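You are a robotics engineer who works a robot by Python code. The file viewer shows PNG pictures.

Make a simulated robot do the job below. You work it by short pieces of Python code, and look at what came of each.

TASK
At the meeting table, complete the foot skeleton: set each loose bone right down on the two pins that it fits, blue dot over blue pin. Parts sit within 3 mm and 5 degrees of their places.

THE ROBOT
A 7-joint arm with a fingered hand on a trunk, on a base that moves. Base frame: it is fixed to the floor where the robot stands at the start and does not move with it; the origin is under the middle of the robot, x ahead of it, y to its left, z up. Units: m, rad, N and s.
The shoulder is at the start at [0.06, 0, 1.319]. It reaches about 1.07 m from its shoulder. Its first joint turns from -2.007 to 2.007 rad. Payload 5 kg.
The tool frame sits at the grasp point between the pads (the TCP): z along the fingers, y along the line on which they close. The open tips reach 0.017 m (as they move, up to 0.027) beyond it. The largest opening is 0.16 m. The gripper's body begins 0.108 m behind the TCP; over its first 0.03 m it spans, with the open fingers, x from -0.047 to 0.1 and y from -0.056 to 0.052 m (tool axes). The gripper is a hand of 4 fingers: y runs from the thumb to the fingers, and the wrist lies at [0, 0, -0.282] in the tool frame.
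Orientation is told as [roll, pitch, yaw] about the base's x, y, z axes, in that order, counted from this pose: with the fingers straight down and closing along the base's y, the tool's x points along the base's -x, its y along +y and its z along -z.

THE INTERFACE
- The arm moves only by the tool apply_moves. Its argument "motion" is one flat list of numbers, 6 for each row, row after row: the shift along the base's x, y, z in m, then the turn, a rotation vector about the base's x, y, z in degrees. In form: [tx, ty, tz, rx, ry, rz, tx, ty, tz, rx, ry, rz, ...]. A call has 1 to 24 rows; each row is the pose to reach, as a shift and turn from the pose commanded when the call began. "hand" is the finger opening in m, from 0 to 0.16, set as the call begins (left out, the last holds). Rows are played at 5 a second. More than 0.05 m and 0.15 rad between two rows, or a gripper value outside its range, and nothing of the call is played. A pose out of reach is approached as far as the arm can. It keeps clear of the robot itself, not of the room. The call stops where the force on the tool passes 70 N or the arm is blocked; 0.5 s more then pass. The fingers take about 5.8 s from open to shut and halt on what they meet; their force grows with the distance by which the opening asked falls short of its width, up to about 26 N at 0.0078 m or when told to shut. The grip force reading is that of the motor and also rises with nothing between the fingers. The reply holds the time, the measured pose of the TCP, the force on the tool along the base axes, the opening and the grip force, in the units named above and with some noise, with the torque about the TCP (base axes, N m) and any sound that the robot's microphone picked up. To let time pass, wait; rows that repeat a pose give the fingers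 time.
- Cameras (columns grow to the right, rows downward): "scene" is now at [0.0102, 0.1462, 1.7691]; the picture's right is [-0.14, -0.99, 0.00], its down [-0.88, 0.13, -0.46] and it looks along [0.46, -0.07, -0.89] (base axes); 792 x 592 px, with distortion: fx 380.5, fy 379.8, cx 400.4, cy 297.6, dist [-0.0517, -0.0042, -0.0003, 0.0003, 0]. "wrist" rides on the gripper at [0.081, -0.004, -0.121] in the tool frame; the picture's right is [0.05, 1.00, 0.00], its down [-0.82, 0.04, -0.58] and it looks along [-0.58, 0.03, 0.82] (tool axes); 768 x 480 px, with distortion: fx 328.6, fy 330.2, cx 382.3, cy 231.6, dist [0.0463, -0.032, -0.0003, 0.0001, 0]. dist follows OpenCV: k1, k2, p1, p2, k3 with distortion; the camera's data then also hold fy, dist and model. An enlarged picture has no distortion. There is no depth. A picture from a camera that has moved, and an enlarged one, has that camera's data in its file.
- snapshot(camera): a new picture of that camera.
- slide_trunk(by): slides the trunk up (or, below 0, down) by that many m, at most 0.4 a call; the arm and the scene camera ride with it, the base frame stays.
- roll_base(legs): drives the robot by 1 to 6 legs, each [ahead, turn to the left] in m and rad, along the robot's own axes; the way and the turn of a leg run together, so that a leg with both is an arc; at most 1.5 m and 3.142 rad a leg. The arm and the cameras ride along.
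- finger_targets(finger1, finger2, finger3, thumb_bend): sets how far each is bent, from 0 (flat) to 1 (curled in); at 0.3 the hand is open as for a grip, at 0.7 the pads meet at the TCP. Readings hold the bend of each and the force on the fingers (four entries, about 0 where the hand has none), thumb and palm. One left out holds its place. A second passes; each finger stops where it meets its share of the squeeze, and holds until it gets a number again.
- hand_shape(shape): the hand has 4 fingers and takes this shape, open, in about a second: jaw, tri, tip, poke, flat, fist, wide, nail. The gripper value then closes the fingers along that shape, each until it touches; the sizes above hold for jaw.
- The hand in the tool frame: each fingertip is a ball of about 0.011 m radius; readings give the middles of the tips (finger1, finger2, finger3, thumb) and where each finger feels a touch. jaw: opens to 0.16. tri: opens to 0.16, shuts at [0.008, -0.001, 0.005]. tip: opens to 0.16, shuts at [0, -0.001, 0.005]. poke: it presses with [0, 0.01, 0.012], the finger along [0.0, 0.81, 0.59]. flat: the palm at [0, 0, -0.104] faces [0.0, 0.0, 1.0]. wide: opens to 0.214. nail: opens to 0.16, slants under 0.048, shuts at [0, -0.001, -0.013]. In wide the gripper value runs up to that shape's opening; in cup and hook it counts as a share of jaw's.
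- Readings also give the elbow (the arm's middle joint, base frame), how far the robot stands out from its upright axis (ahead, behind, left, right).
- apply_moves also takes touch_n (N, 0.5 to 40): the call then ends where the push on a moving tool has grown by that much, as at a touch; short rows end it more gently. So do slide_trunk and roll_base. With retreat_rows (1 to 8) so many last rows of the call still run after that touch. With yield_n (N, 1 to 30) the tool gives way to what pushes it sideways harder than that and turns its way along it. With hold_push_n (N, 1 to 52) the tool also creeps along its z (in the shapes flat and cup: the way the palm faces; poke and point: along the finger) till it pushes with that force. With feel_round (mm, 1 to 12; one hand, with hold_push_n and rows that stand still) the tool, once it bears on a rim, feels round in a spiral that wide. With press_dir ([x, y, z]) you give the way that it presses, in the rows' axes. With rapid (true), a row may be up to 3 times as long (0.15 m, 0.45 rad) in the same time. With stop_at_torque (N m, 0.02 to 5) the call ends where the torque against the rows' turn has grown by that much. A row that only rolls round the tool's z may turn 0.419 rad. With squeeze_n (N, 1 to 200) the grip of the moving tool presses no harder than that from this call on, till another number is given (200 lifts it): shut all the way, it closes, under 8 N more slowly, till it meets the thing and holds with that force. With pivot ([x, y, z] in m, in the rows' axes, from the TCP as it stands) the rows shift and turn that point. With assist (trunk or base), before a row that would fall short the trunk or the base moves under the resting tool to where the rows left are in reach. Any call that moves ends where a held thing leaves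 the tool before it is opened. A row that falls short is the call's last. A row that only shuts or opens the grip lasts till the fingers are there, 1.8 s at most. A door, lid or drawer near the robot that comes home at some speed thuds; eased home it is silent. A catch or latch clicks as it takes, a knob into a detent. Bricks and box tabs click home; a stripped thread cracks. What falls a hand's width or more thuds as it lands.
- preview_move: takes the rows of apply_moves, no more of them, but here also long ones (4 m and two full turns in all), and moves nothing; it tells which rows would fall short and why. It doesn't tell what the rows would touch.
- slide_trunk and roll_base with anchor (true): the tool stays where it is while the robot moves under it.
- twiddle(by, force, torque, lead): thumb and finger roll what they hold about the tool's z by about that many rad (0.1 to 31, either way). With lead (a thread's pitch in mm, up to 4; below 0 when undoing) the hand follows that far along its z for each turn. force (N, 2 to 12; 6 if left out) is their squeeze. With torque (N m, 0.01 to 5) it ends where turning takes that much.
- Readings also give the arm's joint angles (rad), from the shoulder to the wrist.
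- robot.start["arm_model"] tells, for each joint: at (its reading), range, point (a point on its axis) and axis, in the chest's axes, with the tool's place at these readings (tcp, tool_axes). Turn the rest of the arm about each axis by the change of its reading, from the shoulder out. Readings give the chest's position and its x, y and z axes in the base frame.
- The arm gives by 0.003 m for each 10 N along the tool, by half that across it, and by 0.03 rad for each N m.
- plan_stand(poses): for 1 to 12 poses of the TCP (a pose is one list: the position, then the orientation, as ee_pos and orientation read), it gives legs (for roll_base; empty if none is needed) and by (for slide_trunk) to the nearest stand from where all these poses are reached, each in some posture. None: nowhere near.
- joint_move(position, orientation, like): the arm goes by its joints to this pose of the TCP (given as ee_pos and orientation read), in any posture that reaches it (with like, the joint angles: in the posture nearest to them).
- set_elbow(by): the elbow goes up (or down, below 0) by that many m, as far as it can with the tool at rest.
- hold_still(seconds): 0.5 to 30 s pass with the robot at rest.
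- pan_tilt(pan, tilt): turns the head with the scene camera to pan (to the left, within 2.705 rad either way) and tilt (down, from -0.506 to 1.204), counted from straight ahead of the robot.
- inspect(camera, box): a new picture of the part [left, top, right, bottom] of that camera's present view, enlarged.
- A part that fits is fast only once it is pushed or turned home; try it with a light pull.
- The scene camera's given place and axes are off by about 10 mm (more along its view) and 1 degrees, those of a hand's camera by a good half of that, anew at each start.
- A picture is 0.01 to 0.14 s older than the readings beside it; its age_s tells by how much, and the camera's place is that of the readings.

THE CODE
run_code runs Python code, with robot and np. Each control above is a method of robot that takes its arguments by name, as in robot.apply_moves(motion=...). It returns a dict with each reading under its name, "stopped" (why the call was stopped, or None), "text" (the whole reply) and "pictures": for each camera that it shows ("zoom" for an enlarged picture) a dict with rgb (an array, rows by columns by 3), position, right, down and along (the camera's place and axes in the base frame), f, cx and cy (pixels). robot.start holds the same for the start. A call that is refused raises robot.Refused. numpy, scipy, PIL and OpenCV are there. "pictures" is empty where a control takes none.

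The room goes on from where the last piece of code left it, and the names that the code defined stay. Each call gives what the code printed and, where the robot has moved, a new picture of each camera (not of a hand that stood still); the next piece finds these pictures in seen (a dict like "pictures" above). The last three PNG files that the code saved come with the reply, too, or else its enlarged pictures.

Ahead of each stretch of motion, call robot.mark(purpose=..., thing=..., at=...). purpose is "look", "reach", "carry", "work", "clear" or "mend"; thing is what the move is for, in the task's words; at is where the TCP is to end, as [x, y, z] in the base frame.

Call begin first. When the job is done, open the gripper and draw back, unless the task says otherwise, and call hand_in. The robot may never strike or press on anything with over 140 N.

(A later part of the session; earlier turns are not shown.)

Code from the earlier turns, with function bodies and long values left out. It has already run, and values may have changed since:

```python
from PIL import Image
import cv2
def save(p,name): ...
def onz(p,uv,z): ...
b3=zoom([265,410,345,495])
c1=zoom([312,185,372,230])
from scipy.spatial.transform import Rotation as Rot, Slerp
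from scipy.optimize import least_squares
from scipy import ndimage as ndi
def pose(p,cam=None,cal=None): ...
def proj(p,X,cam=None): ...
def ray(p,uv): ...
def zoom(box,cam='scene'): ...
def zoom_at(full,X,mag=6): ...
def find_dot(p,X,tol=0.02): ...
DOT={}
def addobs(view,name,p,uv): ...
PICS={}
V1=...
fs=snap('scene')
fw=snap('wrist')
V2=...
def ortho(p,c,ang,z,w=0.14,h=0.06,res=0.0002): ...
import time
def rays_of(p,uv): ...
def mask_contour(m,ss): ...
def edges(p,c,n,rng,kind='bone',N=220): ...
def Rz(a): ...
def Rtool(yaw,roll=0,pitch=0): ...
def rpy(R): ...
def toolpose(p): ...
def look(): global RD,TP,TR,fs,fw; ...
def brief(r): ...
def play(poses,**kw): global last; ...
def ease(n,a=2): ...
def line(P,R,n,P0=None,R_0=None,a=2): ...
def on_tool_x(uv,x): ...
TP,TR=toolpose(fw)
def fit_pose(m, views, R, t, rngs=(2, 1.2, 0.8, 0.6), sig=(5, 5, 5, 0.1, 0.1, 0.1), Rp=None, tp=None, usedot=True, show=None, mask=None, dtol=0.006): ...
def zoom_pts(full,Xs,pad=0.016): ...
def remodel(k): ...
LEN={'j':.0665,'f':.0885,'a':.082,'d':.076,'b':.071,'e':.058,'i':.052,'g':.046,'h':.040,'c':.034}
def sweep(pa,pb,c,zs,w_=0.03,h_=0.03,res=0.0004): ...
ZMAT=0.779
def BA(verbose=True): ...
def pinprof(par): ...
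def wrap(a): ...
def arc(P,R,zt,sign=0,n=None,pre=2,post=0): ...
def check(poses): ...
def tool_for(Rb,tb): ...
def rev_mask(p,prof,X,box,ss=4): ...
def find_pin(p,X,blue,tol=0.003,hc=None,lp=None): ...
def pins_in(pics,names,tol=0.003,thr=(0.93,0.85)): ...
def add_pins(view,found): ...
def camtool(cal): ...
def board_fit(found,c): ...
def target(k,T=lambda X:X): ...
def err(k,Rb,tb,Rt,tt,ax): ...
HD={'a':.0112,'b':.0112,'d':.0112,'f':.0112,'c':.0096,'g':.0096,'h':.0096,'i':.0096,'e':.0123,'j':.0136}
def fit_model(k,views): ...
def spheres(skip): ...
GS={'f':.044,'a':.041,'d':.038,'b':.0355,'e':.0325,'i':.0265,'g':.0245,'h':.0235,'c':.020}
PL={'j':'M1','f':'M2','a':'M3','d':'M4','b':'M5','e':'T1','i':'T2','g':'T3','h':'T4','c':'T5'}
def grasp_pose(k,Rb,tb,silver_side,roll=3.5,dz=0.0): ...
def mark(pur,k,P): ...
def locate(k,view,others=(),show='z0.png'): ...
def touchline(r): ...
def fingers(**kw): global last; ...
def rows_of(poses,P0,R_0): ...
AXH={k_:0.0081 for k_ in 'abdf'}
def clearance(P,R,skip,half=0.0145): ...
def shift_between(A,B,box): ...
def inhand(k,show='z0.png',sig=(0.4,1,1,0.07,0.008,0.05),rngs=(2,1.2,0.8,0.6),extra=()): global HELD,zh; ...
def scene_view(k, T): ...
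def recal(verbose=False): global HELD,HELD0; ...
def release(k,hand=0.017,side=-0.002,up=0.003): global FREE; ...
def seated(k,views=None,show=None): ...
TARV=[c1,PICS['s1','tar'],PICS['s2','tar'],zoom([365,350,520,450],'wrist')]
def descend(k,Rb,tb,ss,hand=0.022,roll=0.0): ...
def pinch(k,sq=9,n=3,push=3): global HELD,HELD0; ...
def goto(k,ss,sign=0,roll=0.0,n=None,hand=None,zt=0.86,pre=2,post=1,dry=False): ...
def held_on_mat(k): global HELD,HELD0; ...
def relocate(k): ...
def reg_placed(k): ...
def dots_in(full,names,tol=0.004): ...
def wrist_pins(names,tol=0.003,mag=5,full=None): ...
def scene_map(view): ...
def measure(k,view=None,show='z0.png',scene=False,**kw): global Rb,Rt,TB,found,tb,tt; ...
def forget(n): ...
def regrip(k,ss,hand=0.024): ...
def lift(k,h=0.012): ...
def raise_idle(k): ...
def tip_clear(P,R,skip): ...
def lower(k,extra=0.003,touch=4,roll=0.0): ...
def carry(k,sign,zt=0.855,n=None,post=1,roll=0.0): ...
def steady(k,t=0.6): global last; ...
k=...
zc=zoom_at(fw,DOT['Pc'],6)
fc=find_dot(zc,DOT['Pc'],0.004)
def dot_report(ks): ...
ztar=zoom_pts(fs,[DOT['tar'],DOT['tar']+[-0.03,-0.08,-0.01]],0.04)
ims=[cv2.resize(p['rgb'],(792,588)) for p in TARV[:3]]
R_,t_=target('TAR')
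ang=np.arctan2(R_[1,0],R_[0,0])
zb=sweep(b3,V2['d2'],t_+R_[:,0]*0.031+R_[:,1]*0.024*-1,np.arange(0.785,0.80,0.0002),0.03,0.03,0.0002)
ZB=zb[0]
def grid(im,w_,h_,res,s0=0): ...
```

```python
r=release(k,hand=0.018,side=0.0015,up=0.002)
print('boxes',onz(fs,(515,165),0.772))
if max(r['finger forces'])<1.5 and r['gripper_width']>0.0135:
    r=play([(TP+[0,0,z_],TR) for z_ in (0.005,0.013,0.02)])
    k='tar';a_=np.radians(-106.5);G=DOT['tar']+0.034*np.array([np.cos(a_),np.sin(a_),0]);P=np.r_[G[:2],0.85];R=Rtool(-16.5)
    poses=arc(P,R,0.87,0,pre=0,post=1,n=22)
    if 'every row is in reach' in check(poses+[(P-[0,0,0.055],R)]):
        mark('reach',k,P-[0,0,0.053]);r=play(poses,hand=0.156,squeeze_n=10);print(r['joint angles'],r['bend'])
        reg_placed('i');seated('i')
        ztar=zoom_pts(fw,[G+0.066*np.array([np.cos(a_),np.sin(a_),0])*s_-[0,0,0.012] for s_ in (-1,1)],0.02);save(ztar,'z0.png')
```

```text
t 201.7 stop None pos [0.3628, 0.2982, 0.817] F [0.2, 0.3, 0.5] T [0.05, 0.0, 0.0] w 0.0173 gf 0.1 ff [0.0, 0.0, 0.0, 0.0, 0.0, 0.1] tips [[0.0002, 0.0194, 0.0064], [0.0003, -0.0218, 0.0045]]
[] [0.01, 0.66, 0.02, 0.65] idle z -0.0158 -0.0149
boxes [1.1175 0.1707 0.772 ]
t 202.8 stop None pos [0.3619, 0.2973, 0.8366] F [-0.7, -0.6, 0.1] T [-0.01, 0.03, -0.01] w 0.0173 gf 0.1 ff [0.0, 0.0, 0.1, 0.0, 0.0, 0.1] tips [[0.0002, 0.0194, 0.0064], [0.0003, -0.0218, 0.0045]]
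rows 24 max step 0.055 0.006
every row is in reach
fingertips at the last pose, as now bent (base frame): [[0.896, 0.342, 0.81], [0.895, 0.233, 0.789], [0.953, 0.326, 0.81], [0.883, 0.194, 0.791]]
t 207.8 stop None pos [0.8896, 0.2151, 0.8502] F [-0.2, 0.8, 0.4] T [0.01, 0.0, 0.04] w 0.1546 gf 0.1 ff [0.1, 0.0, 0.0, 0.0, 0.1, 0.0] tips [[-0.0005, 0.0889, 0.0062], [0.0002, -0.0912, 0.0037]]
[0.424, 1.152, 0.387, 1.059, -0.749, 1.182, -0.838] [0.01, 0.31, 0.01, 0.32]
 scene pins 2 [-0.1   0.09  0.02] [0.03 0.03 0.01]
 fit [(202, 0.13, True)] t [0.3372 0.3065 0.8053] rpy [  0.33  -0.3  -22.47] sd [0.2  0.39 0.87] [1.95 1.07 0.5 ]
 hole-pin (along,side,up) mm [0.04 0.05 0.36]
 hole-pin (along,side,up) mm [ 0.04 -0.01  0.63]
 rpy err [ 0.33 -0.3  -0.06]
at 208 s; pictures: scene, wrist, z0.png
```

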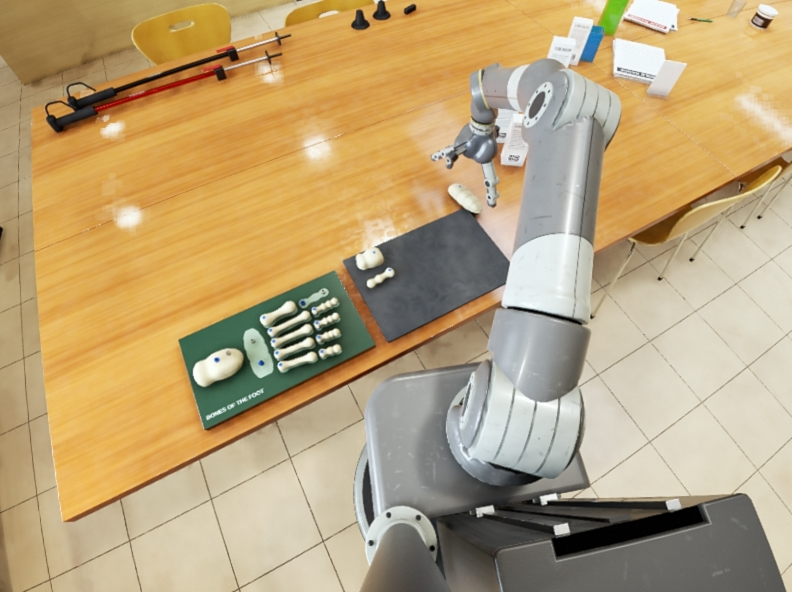

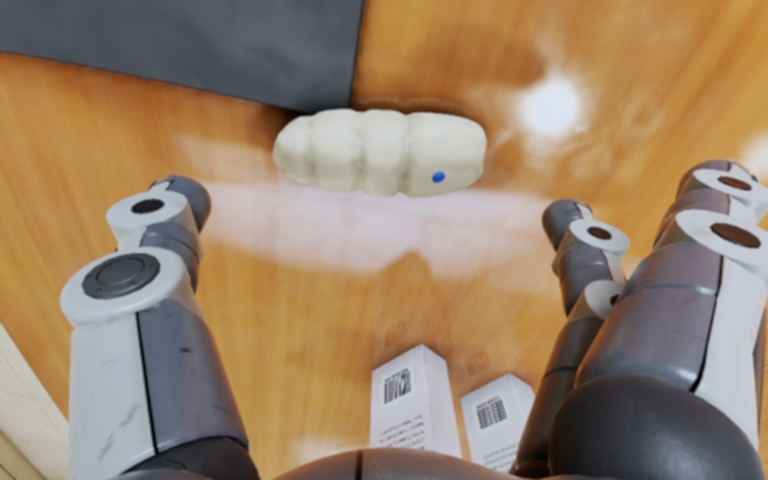

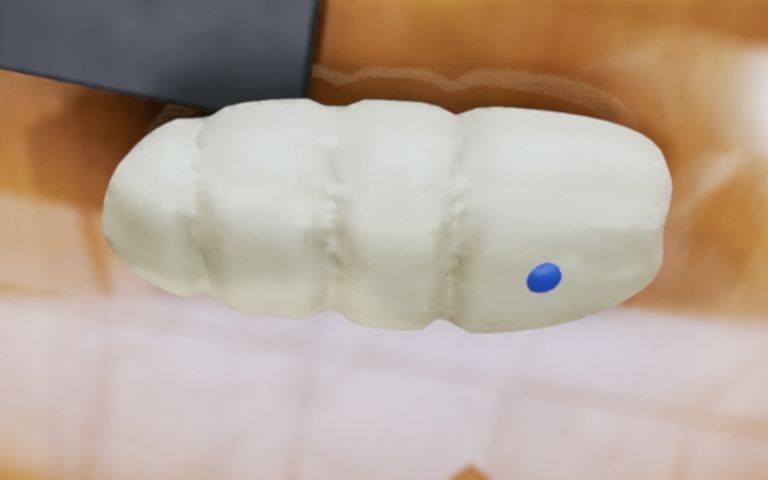

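```python
zd=zoom_at(fw,DOT['tar'],8);f=find_dot(zd,DOT['tar'],0.005);print(f);addobs('w23','tar',zd,f[0]);recal();print(DOT['tar'])
zs=zoom_pts(fs,[G+0.066*np.array([np.cos(a_),np.sin(a_),0])*s_-[0,0,0.012] for s_ in (-1,1)],0.025)
def dot_contour(p,X):
    b=cv2.GaussianBlur(p['rgb'][...,2].astype(float)-p['rgb'][...,0],(0,0),0.7);u=find_dot(p,X,0.006)[0]
    x0,y0=np.int32(u)-90;x0=max(x0,0);y0=max(y0,0);bb=cv2.resize(b[y0:y0+180,x0:x0+180],None,fx=4,fy=4,interpolation=cv2.INTER_CUBIC)
    th=(np.median(bb[bb>60])+np.median(bb[bb<20].clip(-25)))/2
    cs,_=cv2.findContours((bb>th).astype(np.uint8),cv2.RETR_EXTERNAL,cv2.CHAIN_APPROX_NONE);c=(max(cs,key=len)[:,0]+.5)/4-.5+[x0,y0];return c,u
def dot_normal(pics,X):
    D=[]
    for p in pics:
        c,u=dot_contour(p,X);o,d=rays_of(p,c[::max(1,len(c)//60)]);o0,d0=ray(p,u);D.append((o,d,o0+d0*((X-o0)@d0)))
    def res(x):
        n=np.array([x[0],x[1],1.]);out=[]
        for i,(o,d,C) in enumerate(D):
            Pn=o+d*(((C-o)@n)/(d@n))[:,None];Pn=Pn-Pn.mean(0);out.append((np.linalg.norm(Pn,axis=1)*1000-x[2+i]))
        return np.concatenate(out)
    so=least_squares(res,np.r_[0.1,0.1,np.full(len(D),4.)]);n=np.r_[so.x[:2],1];return n/np.linalg.norm(n),so.x[2:],np.std(so.fun)
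n_,rr_,sd_=dot_normal([zd,c1,zs,PICS['w1','tar'],PICS['w2','tar'],TARV[3]],DOT['tar']);print(n_,rr_,sd_,'in bone axes',n_@Rz(a_))
save(zd,'z0.png');save(zs,'z1.png');save(zoom([255,85,395,215],'wrist'),'z2.png')
```

```text
(array([377.6591, 253.1987]), array([6.7, 7.8]))
scene [-2.04 12.75 -9.12  6.53  3.64  1.12] [0.94 0.96 0.81 0.95 0.92 0.69]
wrist [ 0.77  3.22 -6.25  0.59  0.41 -5.43] [0.23 0.37 0.43 0.91 0.82 0.7 ] rms 0.052 gap res [ 0.8574 -0.1104] cam in tool [ 0.0823 -0.0029 -0.1277]
[0.8975 0.2466 0.806 ]
[0.2216 0.0564 0.9735] [3.8912 3.7345 3.7895 3.8393 3.9319 3.8129] 0.18684473720833983 in bone axes [-0.117   0.1965  0.9735]
at 208 s; pictures: z0.png, z1.png, z2.png
```

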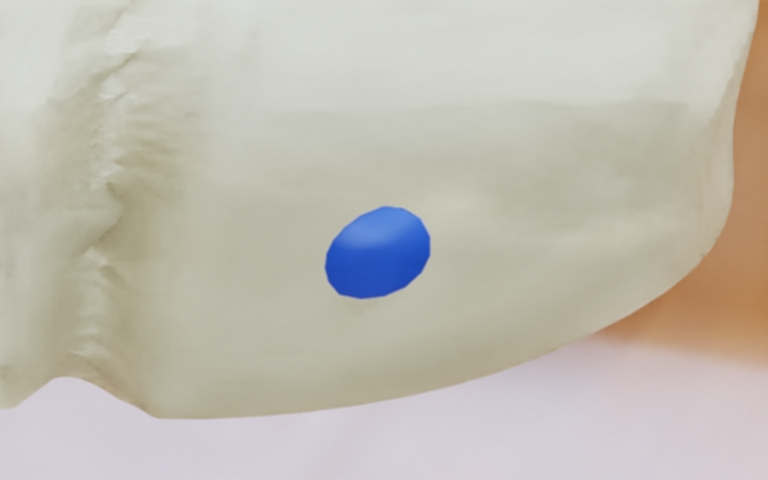

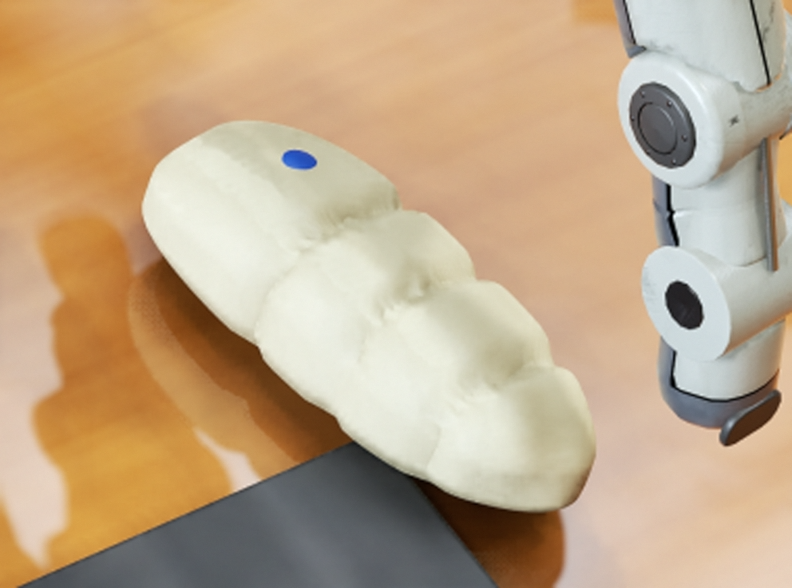

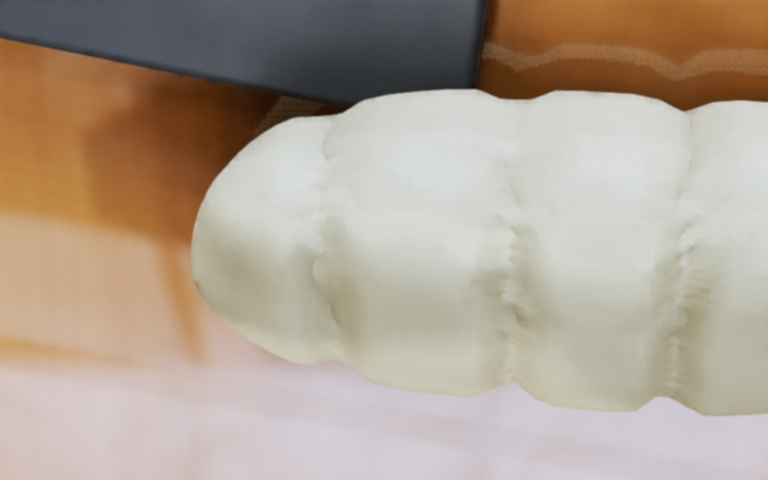

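```python
from scipy.spatial import cKDTree
R_,t_=target('TAR');ang=np.arctan2(R_[1,0],R_[0,0])
im=ortho(V2['d2'],t_+R_[:,0]*0.031,ang,ZB,0.17,0.06,0.0002).astype(float)
mk=ndi.binary_fill_holes((im[...,0]>105)|(im[...,2]>im[...,1]+20));lab,_=ndi.label(mk);mk=lab==lab[150,425]
so_=0.031-0.085+np.arange(mk.shape[1])*0.0002;wo=mk.sum(0)*0.0001;print('outline',so_[wo>0][[0,-1]],'centre',np.round([(150-np.nonzero(mk[:,i])[0].mean())*0.2 for i in range(130,750,100)],2))
def loft(M,s_,th):
    w_,h_,zc=[np.interp(s_,M['s'],M[q]) for q in('w','h','zc')];c,sn=np.cos(th),np.sin(th);e_=np.where(sn>0,2/M['n'][0],2/M['n'][1])
    x=s_+np.interp(s_,M['s'],M['ds'])
    return np.stack([x+0*th,w_*np.sign(c)*abs(c)**e_,zc+h_*np.sign(sn)*abs(sn)**e_],-1)
def loft_sil(p,M,R,t,ss=2):
    H,W=p['rgb'].shape[:2];S=np.unique(np.r_[M['s'],np.arange(M['s'][0],M['s'][-1],0.0008)]);u=np.linspace(0,2*np.pi,160,endpoint=False);th=u-0.15*np.sin(4*u)
    Sg,Tg=np.meshgrid(S,th,indexing='ij');uv=proj(p,loft(M,Sg,Tg).reshape(-1,3)@R.T+t)
    m=np.zeros((H*ss,W*ss),np.uint8);U=np.round(((uv.reshape(len(S),-1,2)+.5)*ss-.5)*16).astype(np.int32)
    for i in range(len(S)-1): cv2.fillConvexPoly(m,cv2.convexHull(U[i:i+2].reshape(-1,2)),1,shift=4)
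    c,n=mask_contour(m,ss);return c,n,uv,Sg.ravel(),Tg.ravel()
def loft_pairs(p,M,R,t,rg,mask=None):
    o,Rc=pose(p);sc=p['f']/((t-o)@Rc[:,2]);c,n,uv,S,T=loft_sil(p,M,R,t);e=edges(p,c,n,max(2,rg*0.001*sc),N=260)
    if mask is not None and len(e): e=e[mask(p,e)]
    if len(e)==0: return None
    j=cKDTree(c).query(e)[1];i=cKDTree(uv).query(c[j])[1]
    return dict(p=p,e=e,n=n[j],s=S[i],th=T[i],off=c[j]-uv[i],sc=sc,c=c)
def dot_shift(p,X):
    f=find_dot(p,X,0.006)
    if f is None: return np.zeros(3)
    o,d=ray(p,f[0]);return o+d*((X-o)@d)-X
def loft_fit(M,R,X,views,rgs,wprior=None,pitch_sig=0.2,roll_sig=0.3,zc_smooth=3.0,mask=None):
    sh=[dot_shift(p,X) for p in views];n=len(M['s']);e0=Rot.from_matrix(R).as_euler('xyz');ep=e0.copy()
    def unpack(x):
        ds=np.interp(M['s'],[M['s'][0],M['s'][0]+0.012,M['s'][-1]-0.012,M['s'][-1]],[x[5],0,0,x[6]])
        return dict(M,n=x[3:5],ds=ds,w=x[7:7+n],h=x[7+n:7+2*n],zc=x[7+2*n:]),Rot.from_euler('xyz',x[:3]).as_matrix()
    x=np.r_[e0,M['n'],M['ds'][[0,-1]],M['w'],M['h'],M['zc']];dS=np.diff(M['s']);D2=lambda v:np.diff(np.diff(v)/dS)*0.003
    for rg in rgs:
        M1,R1=unpack(x);PP=[loft_pairs(p,M1,R1,X+s_,rg,mask) for p,s_ in zip(views,sh)];x0=x.copy()
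        def res(x):
            M1,R1=unpack(x)
            out=[((proj(q['p'],loft(M1,q['s'],q['th'])@R1.T+X+s_)+q['off']-q['e'])*q['n']).sum(1)/q['sc']*1000 for q,s_ in zip(PP,sh)]
            out+=[D2(M1['zc'])*1000*zc_smooth*5,D2(M1['h']/np.maximum(M1['w'],0.003))*8,(x[5:]-x0[5:])*200,(x[3:5]-2.5)*1.0,[(x[1]-ep[1])/pitch_sig*0.3,(x[0]-ep[0])/roll_sig*0.3],[(np.interp(0,M['s'],M1['zc']+M1['h'])+0.0002)*3000]]
            if wprior is not None: out.append((M1['w']-wprior[0])*1000*wprior[1])
            else: out.append(D2(M1['w'])[2:-2]*300)
            return np.concatenate(out)
        so=least_squares(res,x,loss='soft_l1',f_scale=max(0.15,rg*0.15),x_scale=np.r_[0.02,0.02,0.02,0.2,0.2,np.full(2+3*n,0.001)],max_nfev=6);x=so.x
    M1,R1=unpack(x);i=0;med=[]
    for q in PP: med.append(round(float(np.median(abs(so.fun[i:i+len(q['e'])]))),2));i+=len(q['e'])
    print('rpy',np.degrees(x[:3]),'n',x[3:5],'ends',x[5:7]*1000,'med',med,'cost %.1f'%so.cost);return M1,R1,PP
def show_pairs(PP,name):
    ims=[]
    for q in PP:
        im=q['p']['rgb'].copy()
        for u in q['c'][::6]: cv2.circle(im,tuple(np.int32(np.round(u))),0,(255,0,0))
        for u in q['e']: cv2.circle(im,tuple(np.int32(np.round(u))),1,(0,160,0),-1)
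        lo=np.maximum(np.int32(q['c'].min(0))-15,0);hi=np.int32(q['c'].max(0))+15;im=im[lo[1]:hi[1],lo[0]:hi[0]];f_=min(520/im.shape[1],420/im.shape[0]);im=cv2.resize(im,None,fx=f_,fy=f_)
        o=np.zeros((422,522,3),np.uint8);o[:im.shape[0],:im.shape[1]]=im;ims.append(o)
    while len(ims)%3: ims.append(ims[0]*0)
    Image.fromarray(np.vstack([np.hstack(ims[i:i+3]) for i in range(0,len(ims),3)])).save(name)
sk=np.array([-32,-31,-29,-26,-22,-18,-13,-7,0,6,12,15,17.5,20,22.5,25,29,34,39,43,45.5,48,50.5,53,57,62,67,71,73.5,76,78.5,81,85,89,93,96,98,99.5,100.5])/1000
w0=np.interp(sk,so_[wo>0][2:-2],wo[wo>0][2:-2]);w0[0]=0.008;w0[-1]=0.003
M=dict(s=sk,w=w0.copy(),h=w0*0.72,zc=np.full(len(sk),-0.018),n=np.array([2.5,2.5]),ds=0*sk)
wp=np.full(len(sk),0.7);wp[[0,1,-1,-2]]=0
TV=[ztar,zs,c1,TARV[1],TARV[3],PICS['w1','tar'],PICS['w2','tar'],V1['wmat']]
def tmask(p,e): return e[:,0]<638 if p is TARV[3] else np.ones(len(e),bool)
t0=time.time()
MT,RT,PP=loft_fit(M,Rot.from_euler('xyz',[-11,-2,-106.5],degrees=True).as_matrix(),DOT['tar'],TV,[5,4,3,2,1.5,1,0.8],(w0,wp),mask=tmask)
print(time.time()-t0);print(np.round(np.c_[sk,w0,MT['w'],MT['h'],MT['zc']]*1000,1));show_pairs(PP,'z0.png')
```

```text
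outline [-0.0312  0.0996] centre [0.2 0.2 0.2 0.2 0.3 0.4 0.5]
rpy [ -14.0884   -2.4724 -106.2148] n [2.5037 3.7696] ends [ 5.401  -3.7002] med [0.19, 0.18, 0.15, 0.17, 0.16, 0.13, 0.11, 0.35] cost 55.0
4.520774602890015
[[-32.    8.   13.5   8.1 -19.1]
 [-31.   14.4  16.4  10.3 -19. ]
 [-29.   15.9  17.2  11.5 -18.8]
 [-26.   18.7  18.6  12.6 -18.6]
 [-22.   19.9  20.4  12.  -18.2]
 [-18.   21.2  21.6  13.1 -17.9]
 [-13.   23.5  22.6  15.  -17.5]
 [ -7.   24.1  23.7  16.1 -17.1]
 [  0.   24.6  24.4  17.  -16.7]
 [  6.   24.8  24.8  17.4 -16.4]
 [ 12.   24.7  24.7  18.  -16.6]
 [ 15.   24.4  24.   17.7 -16.7]
 [ 17.5  23.4  23.   16.7 -16.9]
 [ 20.   22.3  22.3  15.5 -16.9]
 [ 22.5  23.1  23.9  16.5 -17. ]
 [ 25.   23.9  24.3  18.2 -17. ]
 [ 29.   24.7  24.7  18.6 -17. ]
 [ 34.   24.7  24.4  18.6 -17.3]
 [ 39.   24.3  23.8  18.8 -17.6]
 [ 43.   23.9  22.4  16.9 -17.9]
 [ 45.5  23.4  22.5  15.7 -18.1]
 [ 48.   22.7  22.7  16.5 -18.1]
 [ 50.5  23.2  23.4  18.  -18.1]
 [ 53.   24.   23.   18.6 -18.1]
 [ 57.   24.   22.4  18.6 -18.2]
 [ 62.   23.5  21.9  18.3 -18.2]
 [ 67.   22.4  20.9  17.6 -18.3]
 [ 71.   21.5  19.2  15.6 -18.3]
 [ 73.5  20.6  18.6  14.7 -18.4]
 [ 76.   19.9  18.4  14.4 -18.4]
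 [ 78.5  19.8  18.8  14.5 -18.3]
 [ 81.   19.5  18.4  14.  -18.3]
 [ 85.   18.2  16.8  12.6 -18.3]
 [ 89.   16.2  14.2  11.  -18.6]
 [ 93.   14.1  12.2   9.6 -18.9]
 [ 96.   11.6  10.7   8.5 -19.2]
 [ 98.    9.9   3.6   2.7 -19.3]
 [ 99.5   8.9   9.8   7.5 -19.4]
 [100.5   3.    2.5   2.3 -19.5]]
at 208 s; pictures: z0.png
```

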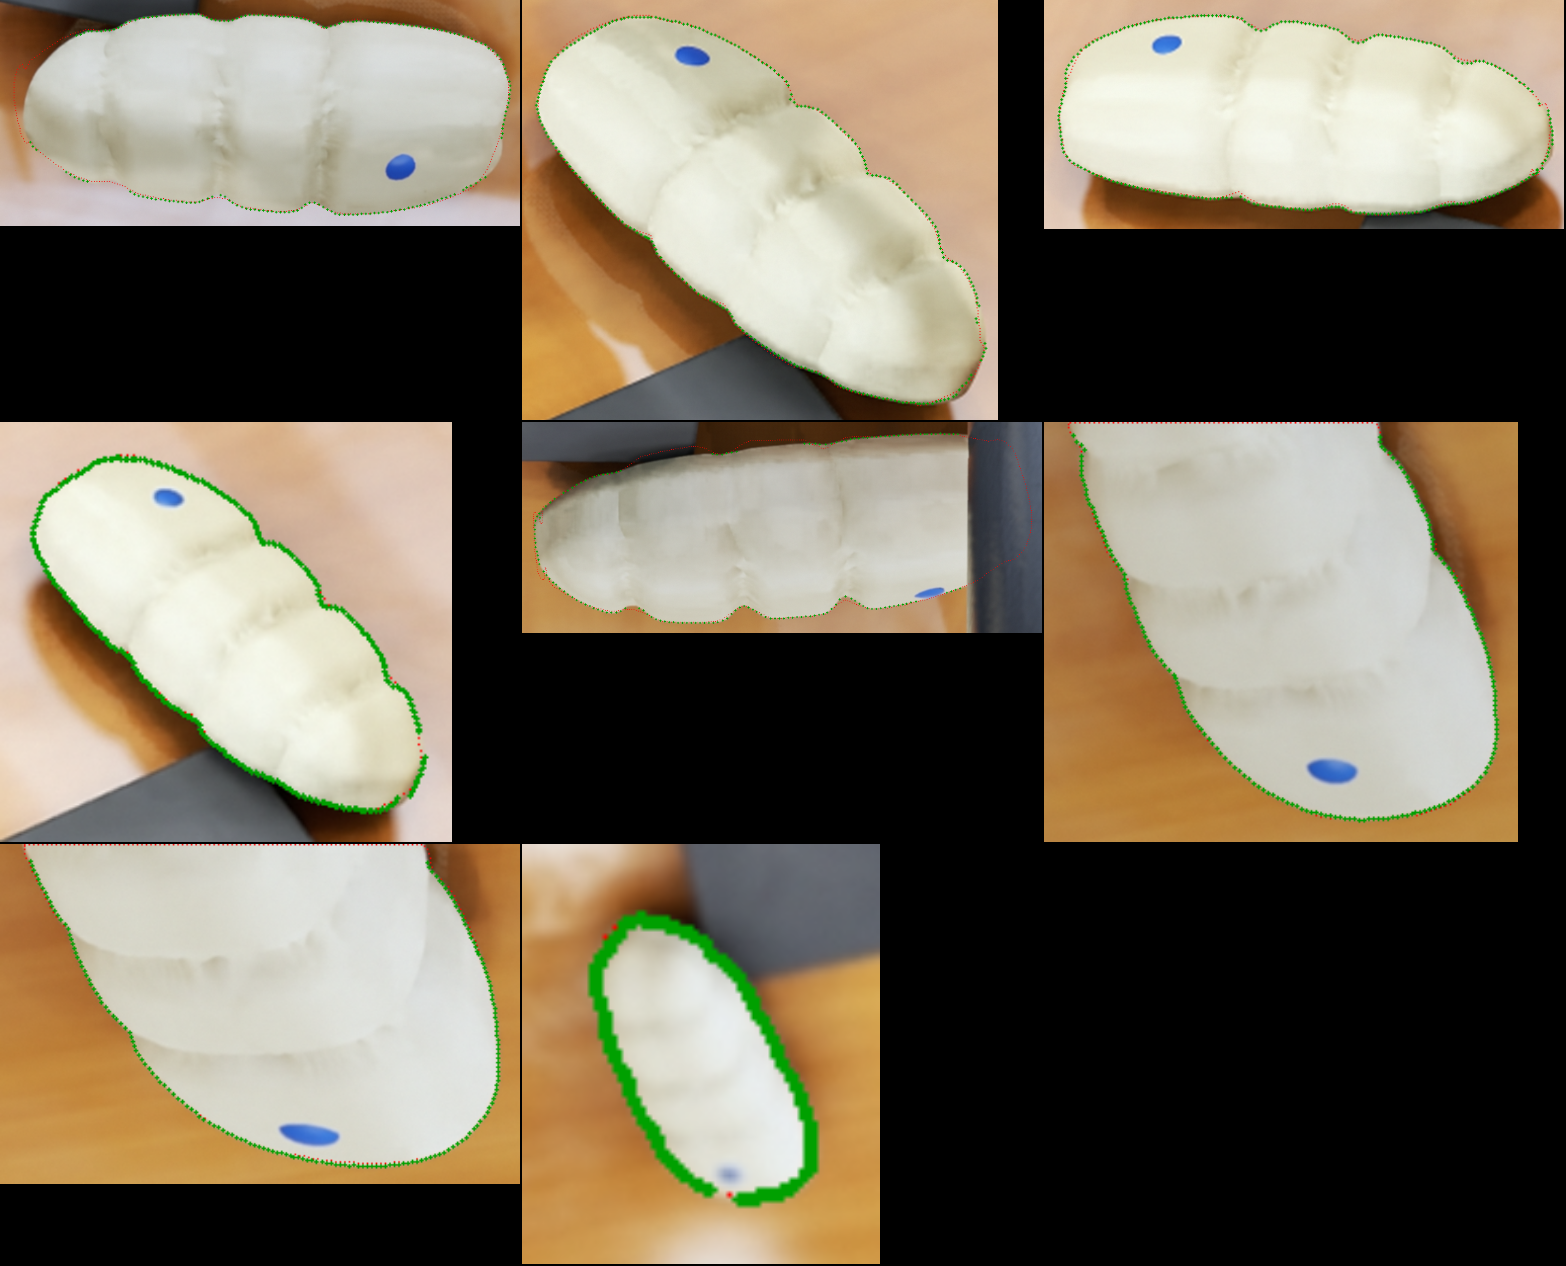

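```python
def loft(M,s_,th):
    w_,h_,zc=[np.interp(s_,M['s'],M[q]) for q in('w','h','zc')];c,sn=np.cos(th),np.sin(th);e_=2/M['n'][0]
    x=s_+np.interp(s_,M['s'],M['ds'])
    return np.stack([x+0*th,w_*np.sign(c)*abs(c)**e_,np.maximum(zc+h_*np.sign(sn)*abs(sn)**e_,M['cut']-(M['n'][1]-2.5)*0.005)],-1)
sk2=np.array([-28,-27,-25,-22,-18,-13,-7,0,6,12,15,17.5,20,22.5,25,29,34,39,42,44,46,48,50.5,53,57,62,67,70,72.5,75,78,81,85,89,92,94.5,96,97])/1000
w1_=np.interp(sk2,sk+MT['ds'],ndi.median_filter(MT['w'],3));w1_[-4:]=[0.011,0.008,0.005,0.002];w1_[0]=0.009
RES=[]
for r0 in (-10,-16):
    M=dict(s=sk2,w=w1_.copy(),h=w1_*0.76,zc=np.full(len(sk2),-0.0175),n=np.array([2.6,2.5]),ds=0*sk2,cut=-0.033)
    RES.append(loft_fit(M,Rot.from_euler('xyz',[r0,0,-106.3],degrees=True).as_matrix(),DOT['tar'],TV,[4,3,3,2,2,1.5,1,0.8,0.8],(np.interp(sk2,sk,w0),np.where((sk2>-0.02)&(sk2<0.07),0.15,0.02)),mask=tmask,zc_smooth=1.0))
MT,RT,PP=RES[0];print(np.round(np.c_[sk2+MT['ds'],MT['w'],MT['h'],MT['zc']]*1000,1).tolist());show_pairs(PP[:6],'z0.png')
for i in (0,1,2,-3,-2,-1): print(DOT['tar']+RT@[sk2[i]+MT['ds'][i],0,MT['zc'][i]])
print('mat edge pts',[onz(ztar,u,0.779) for u in [(100,88),(190,104),(313,20),(306,90)]])
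```

```text
rpy [ -14.5257   -1.7348 -106.5814] n [2.6437 2.2414] ends [0.9114 2.2069] med [0.16, 0.1, 0.13, 0.21, 0.1, 0.12, 0.1, 0.32] cost 42.1
rpy [ -14.9144   -1.9532 -106.3898] n [2.6736 2.3034] ends [0.4998 2.1266] med [0.16, 0.1, 0.12, 0.19, 0.11, 0.11, 0.12, 0.3] cost 41.0
[[-27.1, 9.3, 6.1, -20.6], [-26.2, 15.7, 10.6, -20.5], [-24.3, 18.0, 12.6, -20.2], [-21.5, 19.5, 14.3, -19.8], [-17.8, 21.5, 14.3, -19.4], [-13.0, 22.6, 16.1, -18.8], [-7.0, 23.9, 17.2, -18.3], [0.0, 24.6, 18.2, -18.0], [6.0, 25.0, 18.9, -17.7], [12.0, 25.0, 19.3, -17.6], [15.0, 24.3, 19.0, -18.0], [17.5, 23.5, 17.7, -18.4], [20.0, 22.9, 16.8, -18.5], [22.5, 23.7, 18.0, -18.3], [25.0, 24.2, 19.7, -18.1], [29.0, 24.9, 19.9, -17.8], [34.0, 24.7, 19.8, -18.0], [39.0, 24.2, 20.2, -18.5], [42.0, 23.1, 19.1, -18.8], [44.0, 22.3, 17.8, -19.0], [46.0, 22.3, 17.4, -19.1], [48.0, 22.3, 18.2, -19.1], [50.5, 23.1, 19.9, -19.0], [53.0, 23.1, 20.4, -18.9], [57.0, 22.8, 20.2, -18.8], [62.0, 22.2, 19.7, -18.7], [67.0, 21.3, 19.0, -18.6], [70.0, 20.1, 17.1, -18.7], [72.5, 19.0, 15.5, -18.7], [75.0, 18.5, 15.0, -18.5], [78.0, 18.8, 15.5, -18.1], [81.0, 18.7, 14.8, -17.6], [85.0, 17.4, 13.2, -17.6], [89.7, 13.9, 11.1, -18.0], [93.3, 10.7, 8.7, -18.7], [96.2, 7.8, 6.3, -19.6], [98.0, 5.4, 4.3, -20.1], [99.2, 2.8, 2.5, -20.5]]
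[0.9001 0.2735 0.7852]
[0.8999 0.2726 0.7854]
[0.8994 0.2708 0.7857]
[0.8652 0.1553 0.7899]
[0.8646 0.1536 0.7895]
[0.8641 0.1525 0.7891]
mat edge pts [array([0.8452, 0.1595, 0.779 ]), array([0.8528, 0.1775, 0.779 ]), array([0.8425, 0.2087, 0.779 ]), array([0.8557, 0.2032, 0.779 ])]
at 208 s; pictures: z0.png
```

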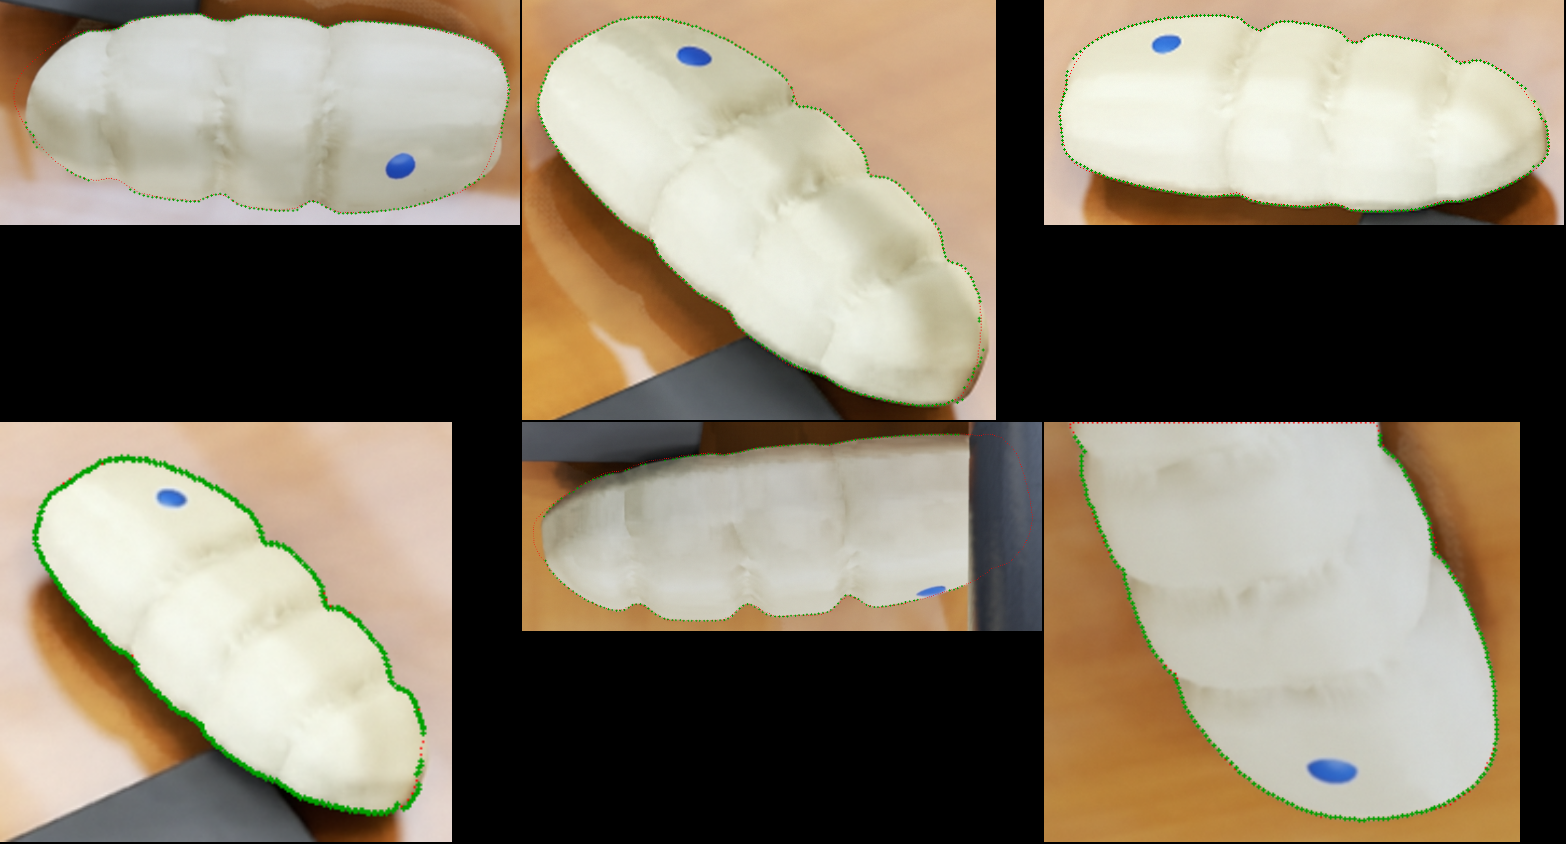

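```python
def loft_pose(M,R,X,views,rgs=(3,2,1.2,0.8),sig=(3,3,3,0.1,0.1,0.1),Rp=None,Xp=None,piv=np.zeros(3),mask=None,show='z0.png',bias=None):
    Rp=R if Rp is None else Rp;Xp=X if Xp is None else Xp;sg=np.array(sig,float)*[.001,.001,.001,1,1,1]
    dots=[find_dot(p,X,0.006) for p in views]
    for rg in rgs:
        PP=[q for q in(loft_pairs(p,M,R,X,rg,mask) for p in views) if q is not None]
        def un(x): R1=R@Rot.from_rotvec(x[3:]).as_matrix();return R1,X+R@x[:3]
        def res(x):
            R1,X1=un(x)
            out=[((proj(q['p'],loft(M,q['s'],q['th'])@R1.T+X1)+q['off']-q['e'])*q['n']).sum(1)/q['sc']*1000*(1 if q['p']['cam']=='wrist' else .5) for q in PP]
            for p,f in zip(views,dots):
                if f is not None and f[1].max()>7: out+=[(proj(p,X1)-f[0])/p['f']*np.linalg.norm(X1-p['position'])*1000]*40
            out+=[np.r_[(X1+R1@piv-Xp-Rp@piv)@Rp,Rot.from_matrix(Rp.T@R1).as_rotvec()]/sg*0.25]*10
            return np.concatenate(out)
        so=least_squares(res,np.zeros(6),loss='soft_l1',f_scale=max(0.25,rg*0.2),x_scale=[.001]*3+[.02]*3,max_nfev=10);R,X=un(so.x)
    sd=np.sqrt(np.diag(np.linalg.inv(so.jac.T@so.jac)))*0.8
    print(' loft pose',X,np.round(Rot.from_matrix(R).as_euler('xyz',degrees=True),2),[len(q['e']) for q in PP],[None if f is None else f[1].tolist() for f in dots],'sd',np.round(sd[:3]*1000,2),np.round(np.degrees(sd[3:]),2))
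    if show: show_pairs([q for q in(loft_pairs(p,M,R,X,1,mask) for p in views) if q is not None],show)
    return R,X
XT=DOT['tar']+dot_shift(ztar,DOT['tar']);GT=np.array([0.0352,0,-0.018])
G=XT+RT@GT;R=Rtool(-16.5,-1.8);P=G-R@[0,-0.001,0.0065];print(P)
mark('reach',k,P)
r=play(line(P,R,11),touch_n=4,hand=0.148);touchline(r)
def tar_zoom(R,X,full=None): return zoom_pts(full or fw,[X+R@[-0.028,0,-0.018],X+R@[0.097,0,-0.018]],0.022)
zg=tar_zoom(RT,XT);R1,X1=loft_pose(MT,RT,DOT['tar'],[zg],sig=(2,2,1,0.005,0.005,0.005),show='z1.png');g=(X1+R1@GT-TP)@TR;print('grip pt in tool',g)
if r['stopped'] is None and abs(g[0])<0.002 and abs(g[1]+0.001)<0.0025:
    r=play([(TP,TR)]*2,hand=0.0,squeeze_n=9);touchline(r);print(r.get('mean force'))
    zg2=tar_zoom(RT,XT);R2,X2=loft_pose(MT,R1,X1,[zg2],sig=(2,2,1,0.05,0.05,0.05));print('grip pt in tool',(X2+R2@GT-TP)@TR)
```

```text
[0.8839 0.2143 0.7963]
t 210.8 stop None pos [0.8836, 0.2151, 0.7952] F [0.1, 0.0, -0.1] T [-0.03, -0.01, 0.01] w 0.1475 gf 0.0 ff [0.0, 0.0, 0.0, 0.0, 0.0, 0.0] tips [[-0.0001, 0.0837, 0.0058], [0.0002, -0.0872, 0.0031]]
[] [0.01, 0.33, 0.02, 0.33] idle z -0.0144 -0.0126
 loft pose [0.8975 0.2465 0.8059] [ -14.53   -1.7  -106.43] [216] [[5.9, 7.6]] sd [0.14 0.26 0.24] [0.26 0.19 0.23]
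grip pt in tool [ 0.0007 -0.0013  0.0062]
t 213.1 stop None pos [0.8835, 0.2152, 0.7957] F [-1.0, -0.1, 2.2] T [-0.01, 0.0, 0.0] w 0.1195 gf 8.9 ff [0.0, 7.8, 0.0, 0.0, 7.5, 0.0] tips [[-0.0002, 0.0691, 0.0074], [0.0001, -0.0729, 0.0049]]
['touch: [-, [-0.0023, 0.0613, 0.0079], -, [-0.0019, -0.0646, 0.0083]]'] [0.14, 0.41, 0.17, 0.4] idle z -0.003 0.0012
[-0.06, 0.04, 0.3]
 loft pose [0.8977 0.2436 0.8062] [ -14.33   -0.67 -103.91] [214] [[6.0, 7.5]] sd [0.16 0.34 0.29] [0.62 0.33 0.38]
grip pt in tool [-0.0021 -0.004   0.0072]
at 213 s; pictures: scene, wrist, z1.png, z0.png
```

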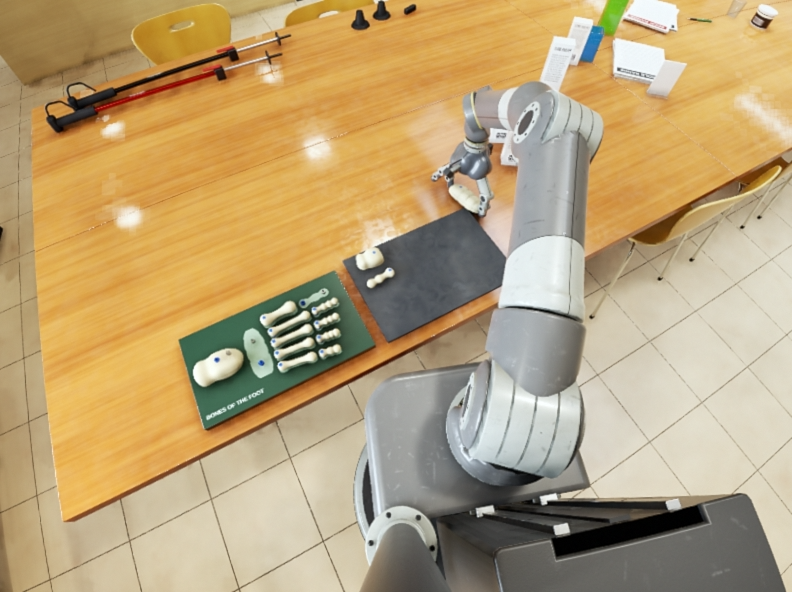

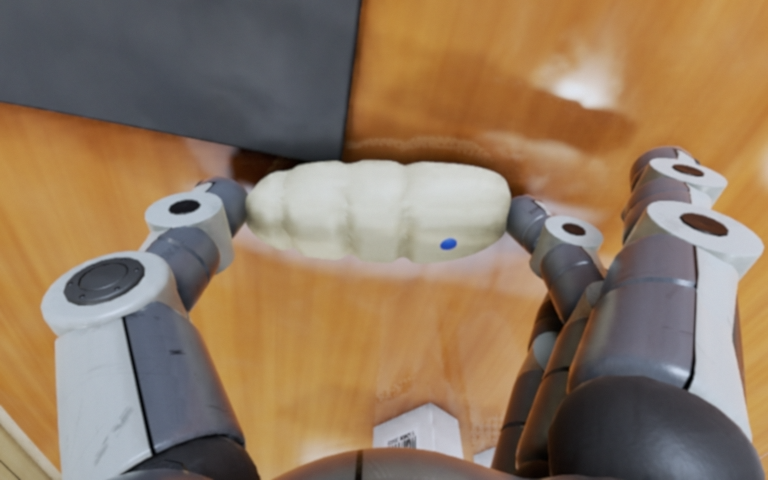

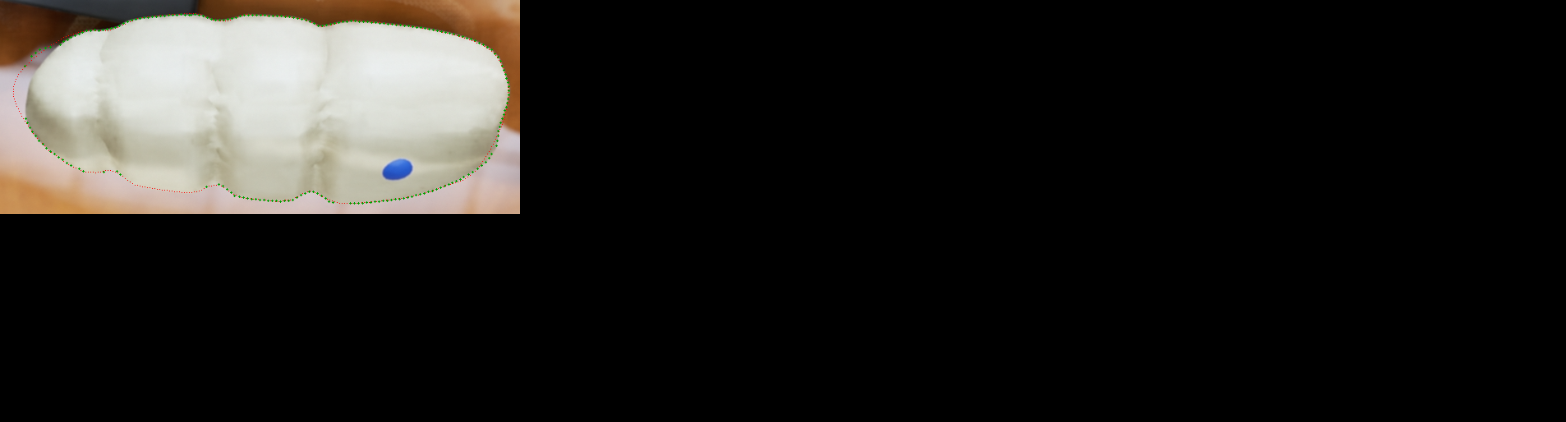

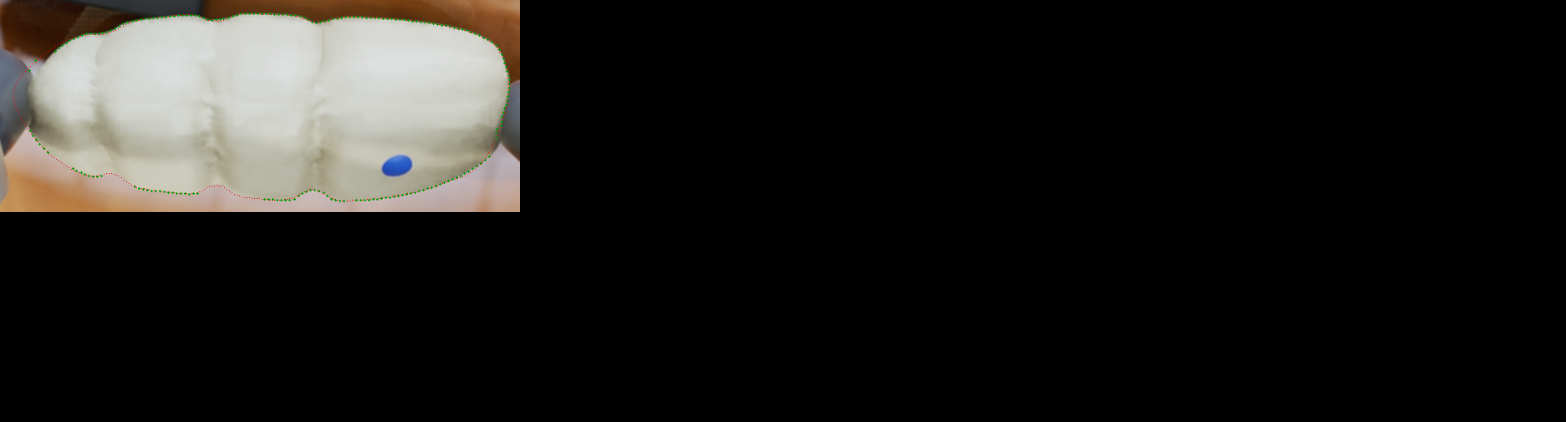

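```python
MT['ds']=np.interp(MT['s'],[MT['s'][0],MT['s'][0]+0.012,MT['s'][-1]-0.012,MT['s'][-1]],[MT['ds'][0],0,0,-0.0008])
R2,X2=loft_pose(MT,R2,X2,[zg2],sig=(2,2,1,0.05,0.05,0.05),Rp=R1,Xp=X1,show=None)
HELD0=HELD=(TR.T@R2,(X2-TP)@TR)
PL['tar']='TAR';LEN['tar']=0.062;AXH['tar']=0.032;GS['tar']=0.034
R_,t_=target('TAR');Pp,Rp=tool_for(R_,t_+[0,0,AXH[k]]);print(Pp,rpy(Rp));mark('carry',k,Pp)
r=play([(TP+[0,0,0.016*u],TR) for u in (0.15,0.45,0.8,1)]);touchline(r)
def inhand_loft(M,zoomf,piv,sig=(1,1,1,0.05,0.02,0.02),extra=(),**kw):
    global HELD,zh
    Rb,Xb=TR@HELD[0],TP+TR@HELD[1];zh=zoomf(Rb,Xb)
    R2,X2=loft_pose(M,Rb,Xb,[zh,*extra],sig=sig,Rp=TR@HELD0[0],Xp=TP+TR@HELD0[1],piv=piv,**kw)
    print(' in-hand change mm',np.round((X2+R2@piv-Xb-Rb@piv)@Rb*1000,2),'deg',np.round(Rot.from_matrix(Rb.T@R2).as_rotvec(degrees=True),2),'grip pt',(X2+R2@piv-TP)@TR)
    HELD=(TR.T@R2,(X2-TP)@TR);return R2,X2
Rb,Xb=inhand_loft(MT,tar_zoom,GT,show=None)
A=fw['rgb'].copy();last=r=robot.hold_still(seconds=0.6);brief(r);print(r.get('mean force'));look()
u=np.int32(proj(fw,TP+TR@HELD[1]));print(shift_between(A,fw['rgb'],(u[0]-16,u[1]-14,u[0]+16,u[1]+14)),shift_between(A,fw['rgb'],(245,165,310,255)))
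Rb,Xb=inhand_loft(MT,tar_zoom,GT,show=None);save(zh,'z0.png');zs2=tar_zoom(Rb,Xb,fs);save(zs2,'z1.png')
```

```text
loft pose [0.8978 0.2436 0.8061] [ -14.18   -0.24 -103.65] [225] [[6.0, 7.5]] sd [0.16 0.34 0.29] [0.62 0.35 0.37]
[0.1804 0.3459 0.819 ] [ -0.6285 -14.2383 152.3021]
t 214.3 stop stopped in row 4: the held thing left the tool; the commanded pose is now the measured one pos [0.8831, 0.2151, 0.8107] F [0.1, 1.5, -0.5] T [0.0, -0.01, -0.01] w 0.103 gf 0.1 ff [0.0, 0.0, 0.0, 0.1, 0.1, 0.0] tips [[0.0005, 0.0518, 0.0073], [0.0002, -0.0648, 0.0061]]
[] [0.17, 0.49, 0.12, 0.4] idle z -0.0008 -0.0029
 loft pose [0.8979 0.2421 0.8164] [-33.49   1.66 -97.19] [131] [None] sd [0.71 1.51 0.97] [1.59 0.85 1.43]
 in-hand change mm [ 1.01  0.83 -2.65] deg [-19.28  -0.87   6.67] grip pt [-0.0025 -0.0048  0.0104]
t 215.6 stop None pos [0.8831, 0.2149, 0.8105] F [0.1, 0.7, 0.3] T [0.02, 0.03, -0.03] w 0.0789 gf 0.0 ff [0.0, 0.2, 0.0, 0.0, 0.3, 0.0] tips [[0.0005, 0.0483, 0.0058], [-0.0002, -0.0525, 0.0038]]
[-0.14, -0.09, 0.17]
[-3.46 -0.85] [30.28  2.83]
 loft pose [0.8981 0.2399 0.815 ] [-36.37  -0.62 -98.03] [113] [None] sd [0.66 1.3  0.68] [1.29 0.73 1.56]
 in-hand change mm [ 2.33 -0.84  0.15] deg [-2.85 -1.38 -1.97] grip pt [-0.0023 -0.0072  0.0099]
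at 216 s; pictures: scene, wrist, z0.png, z1.png
```

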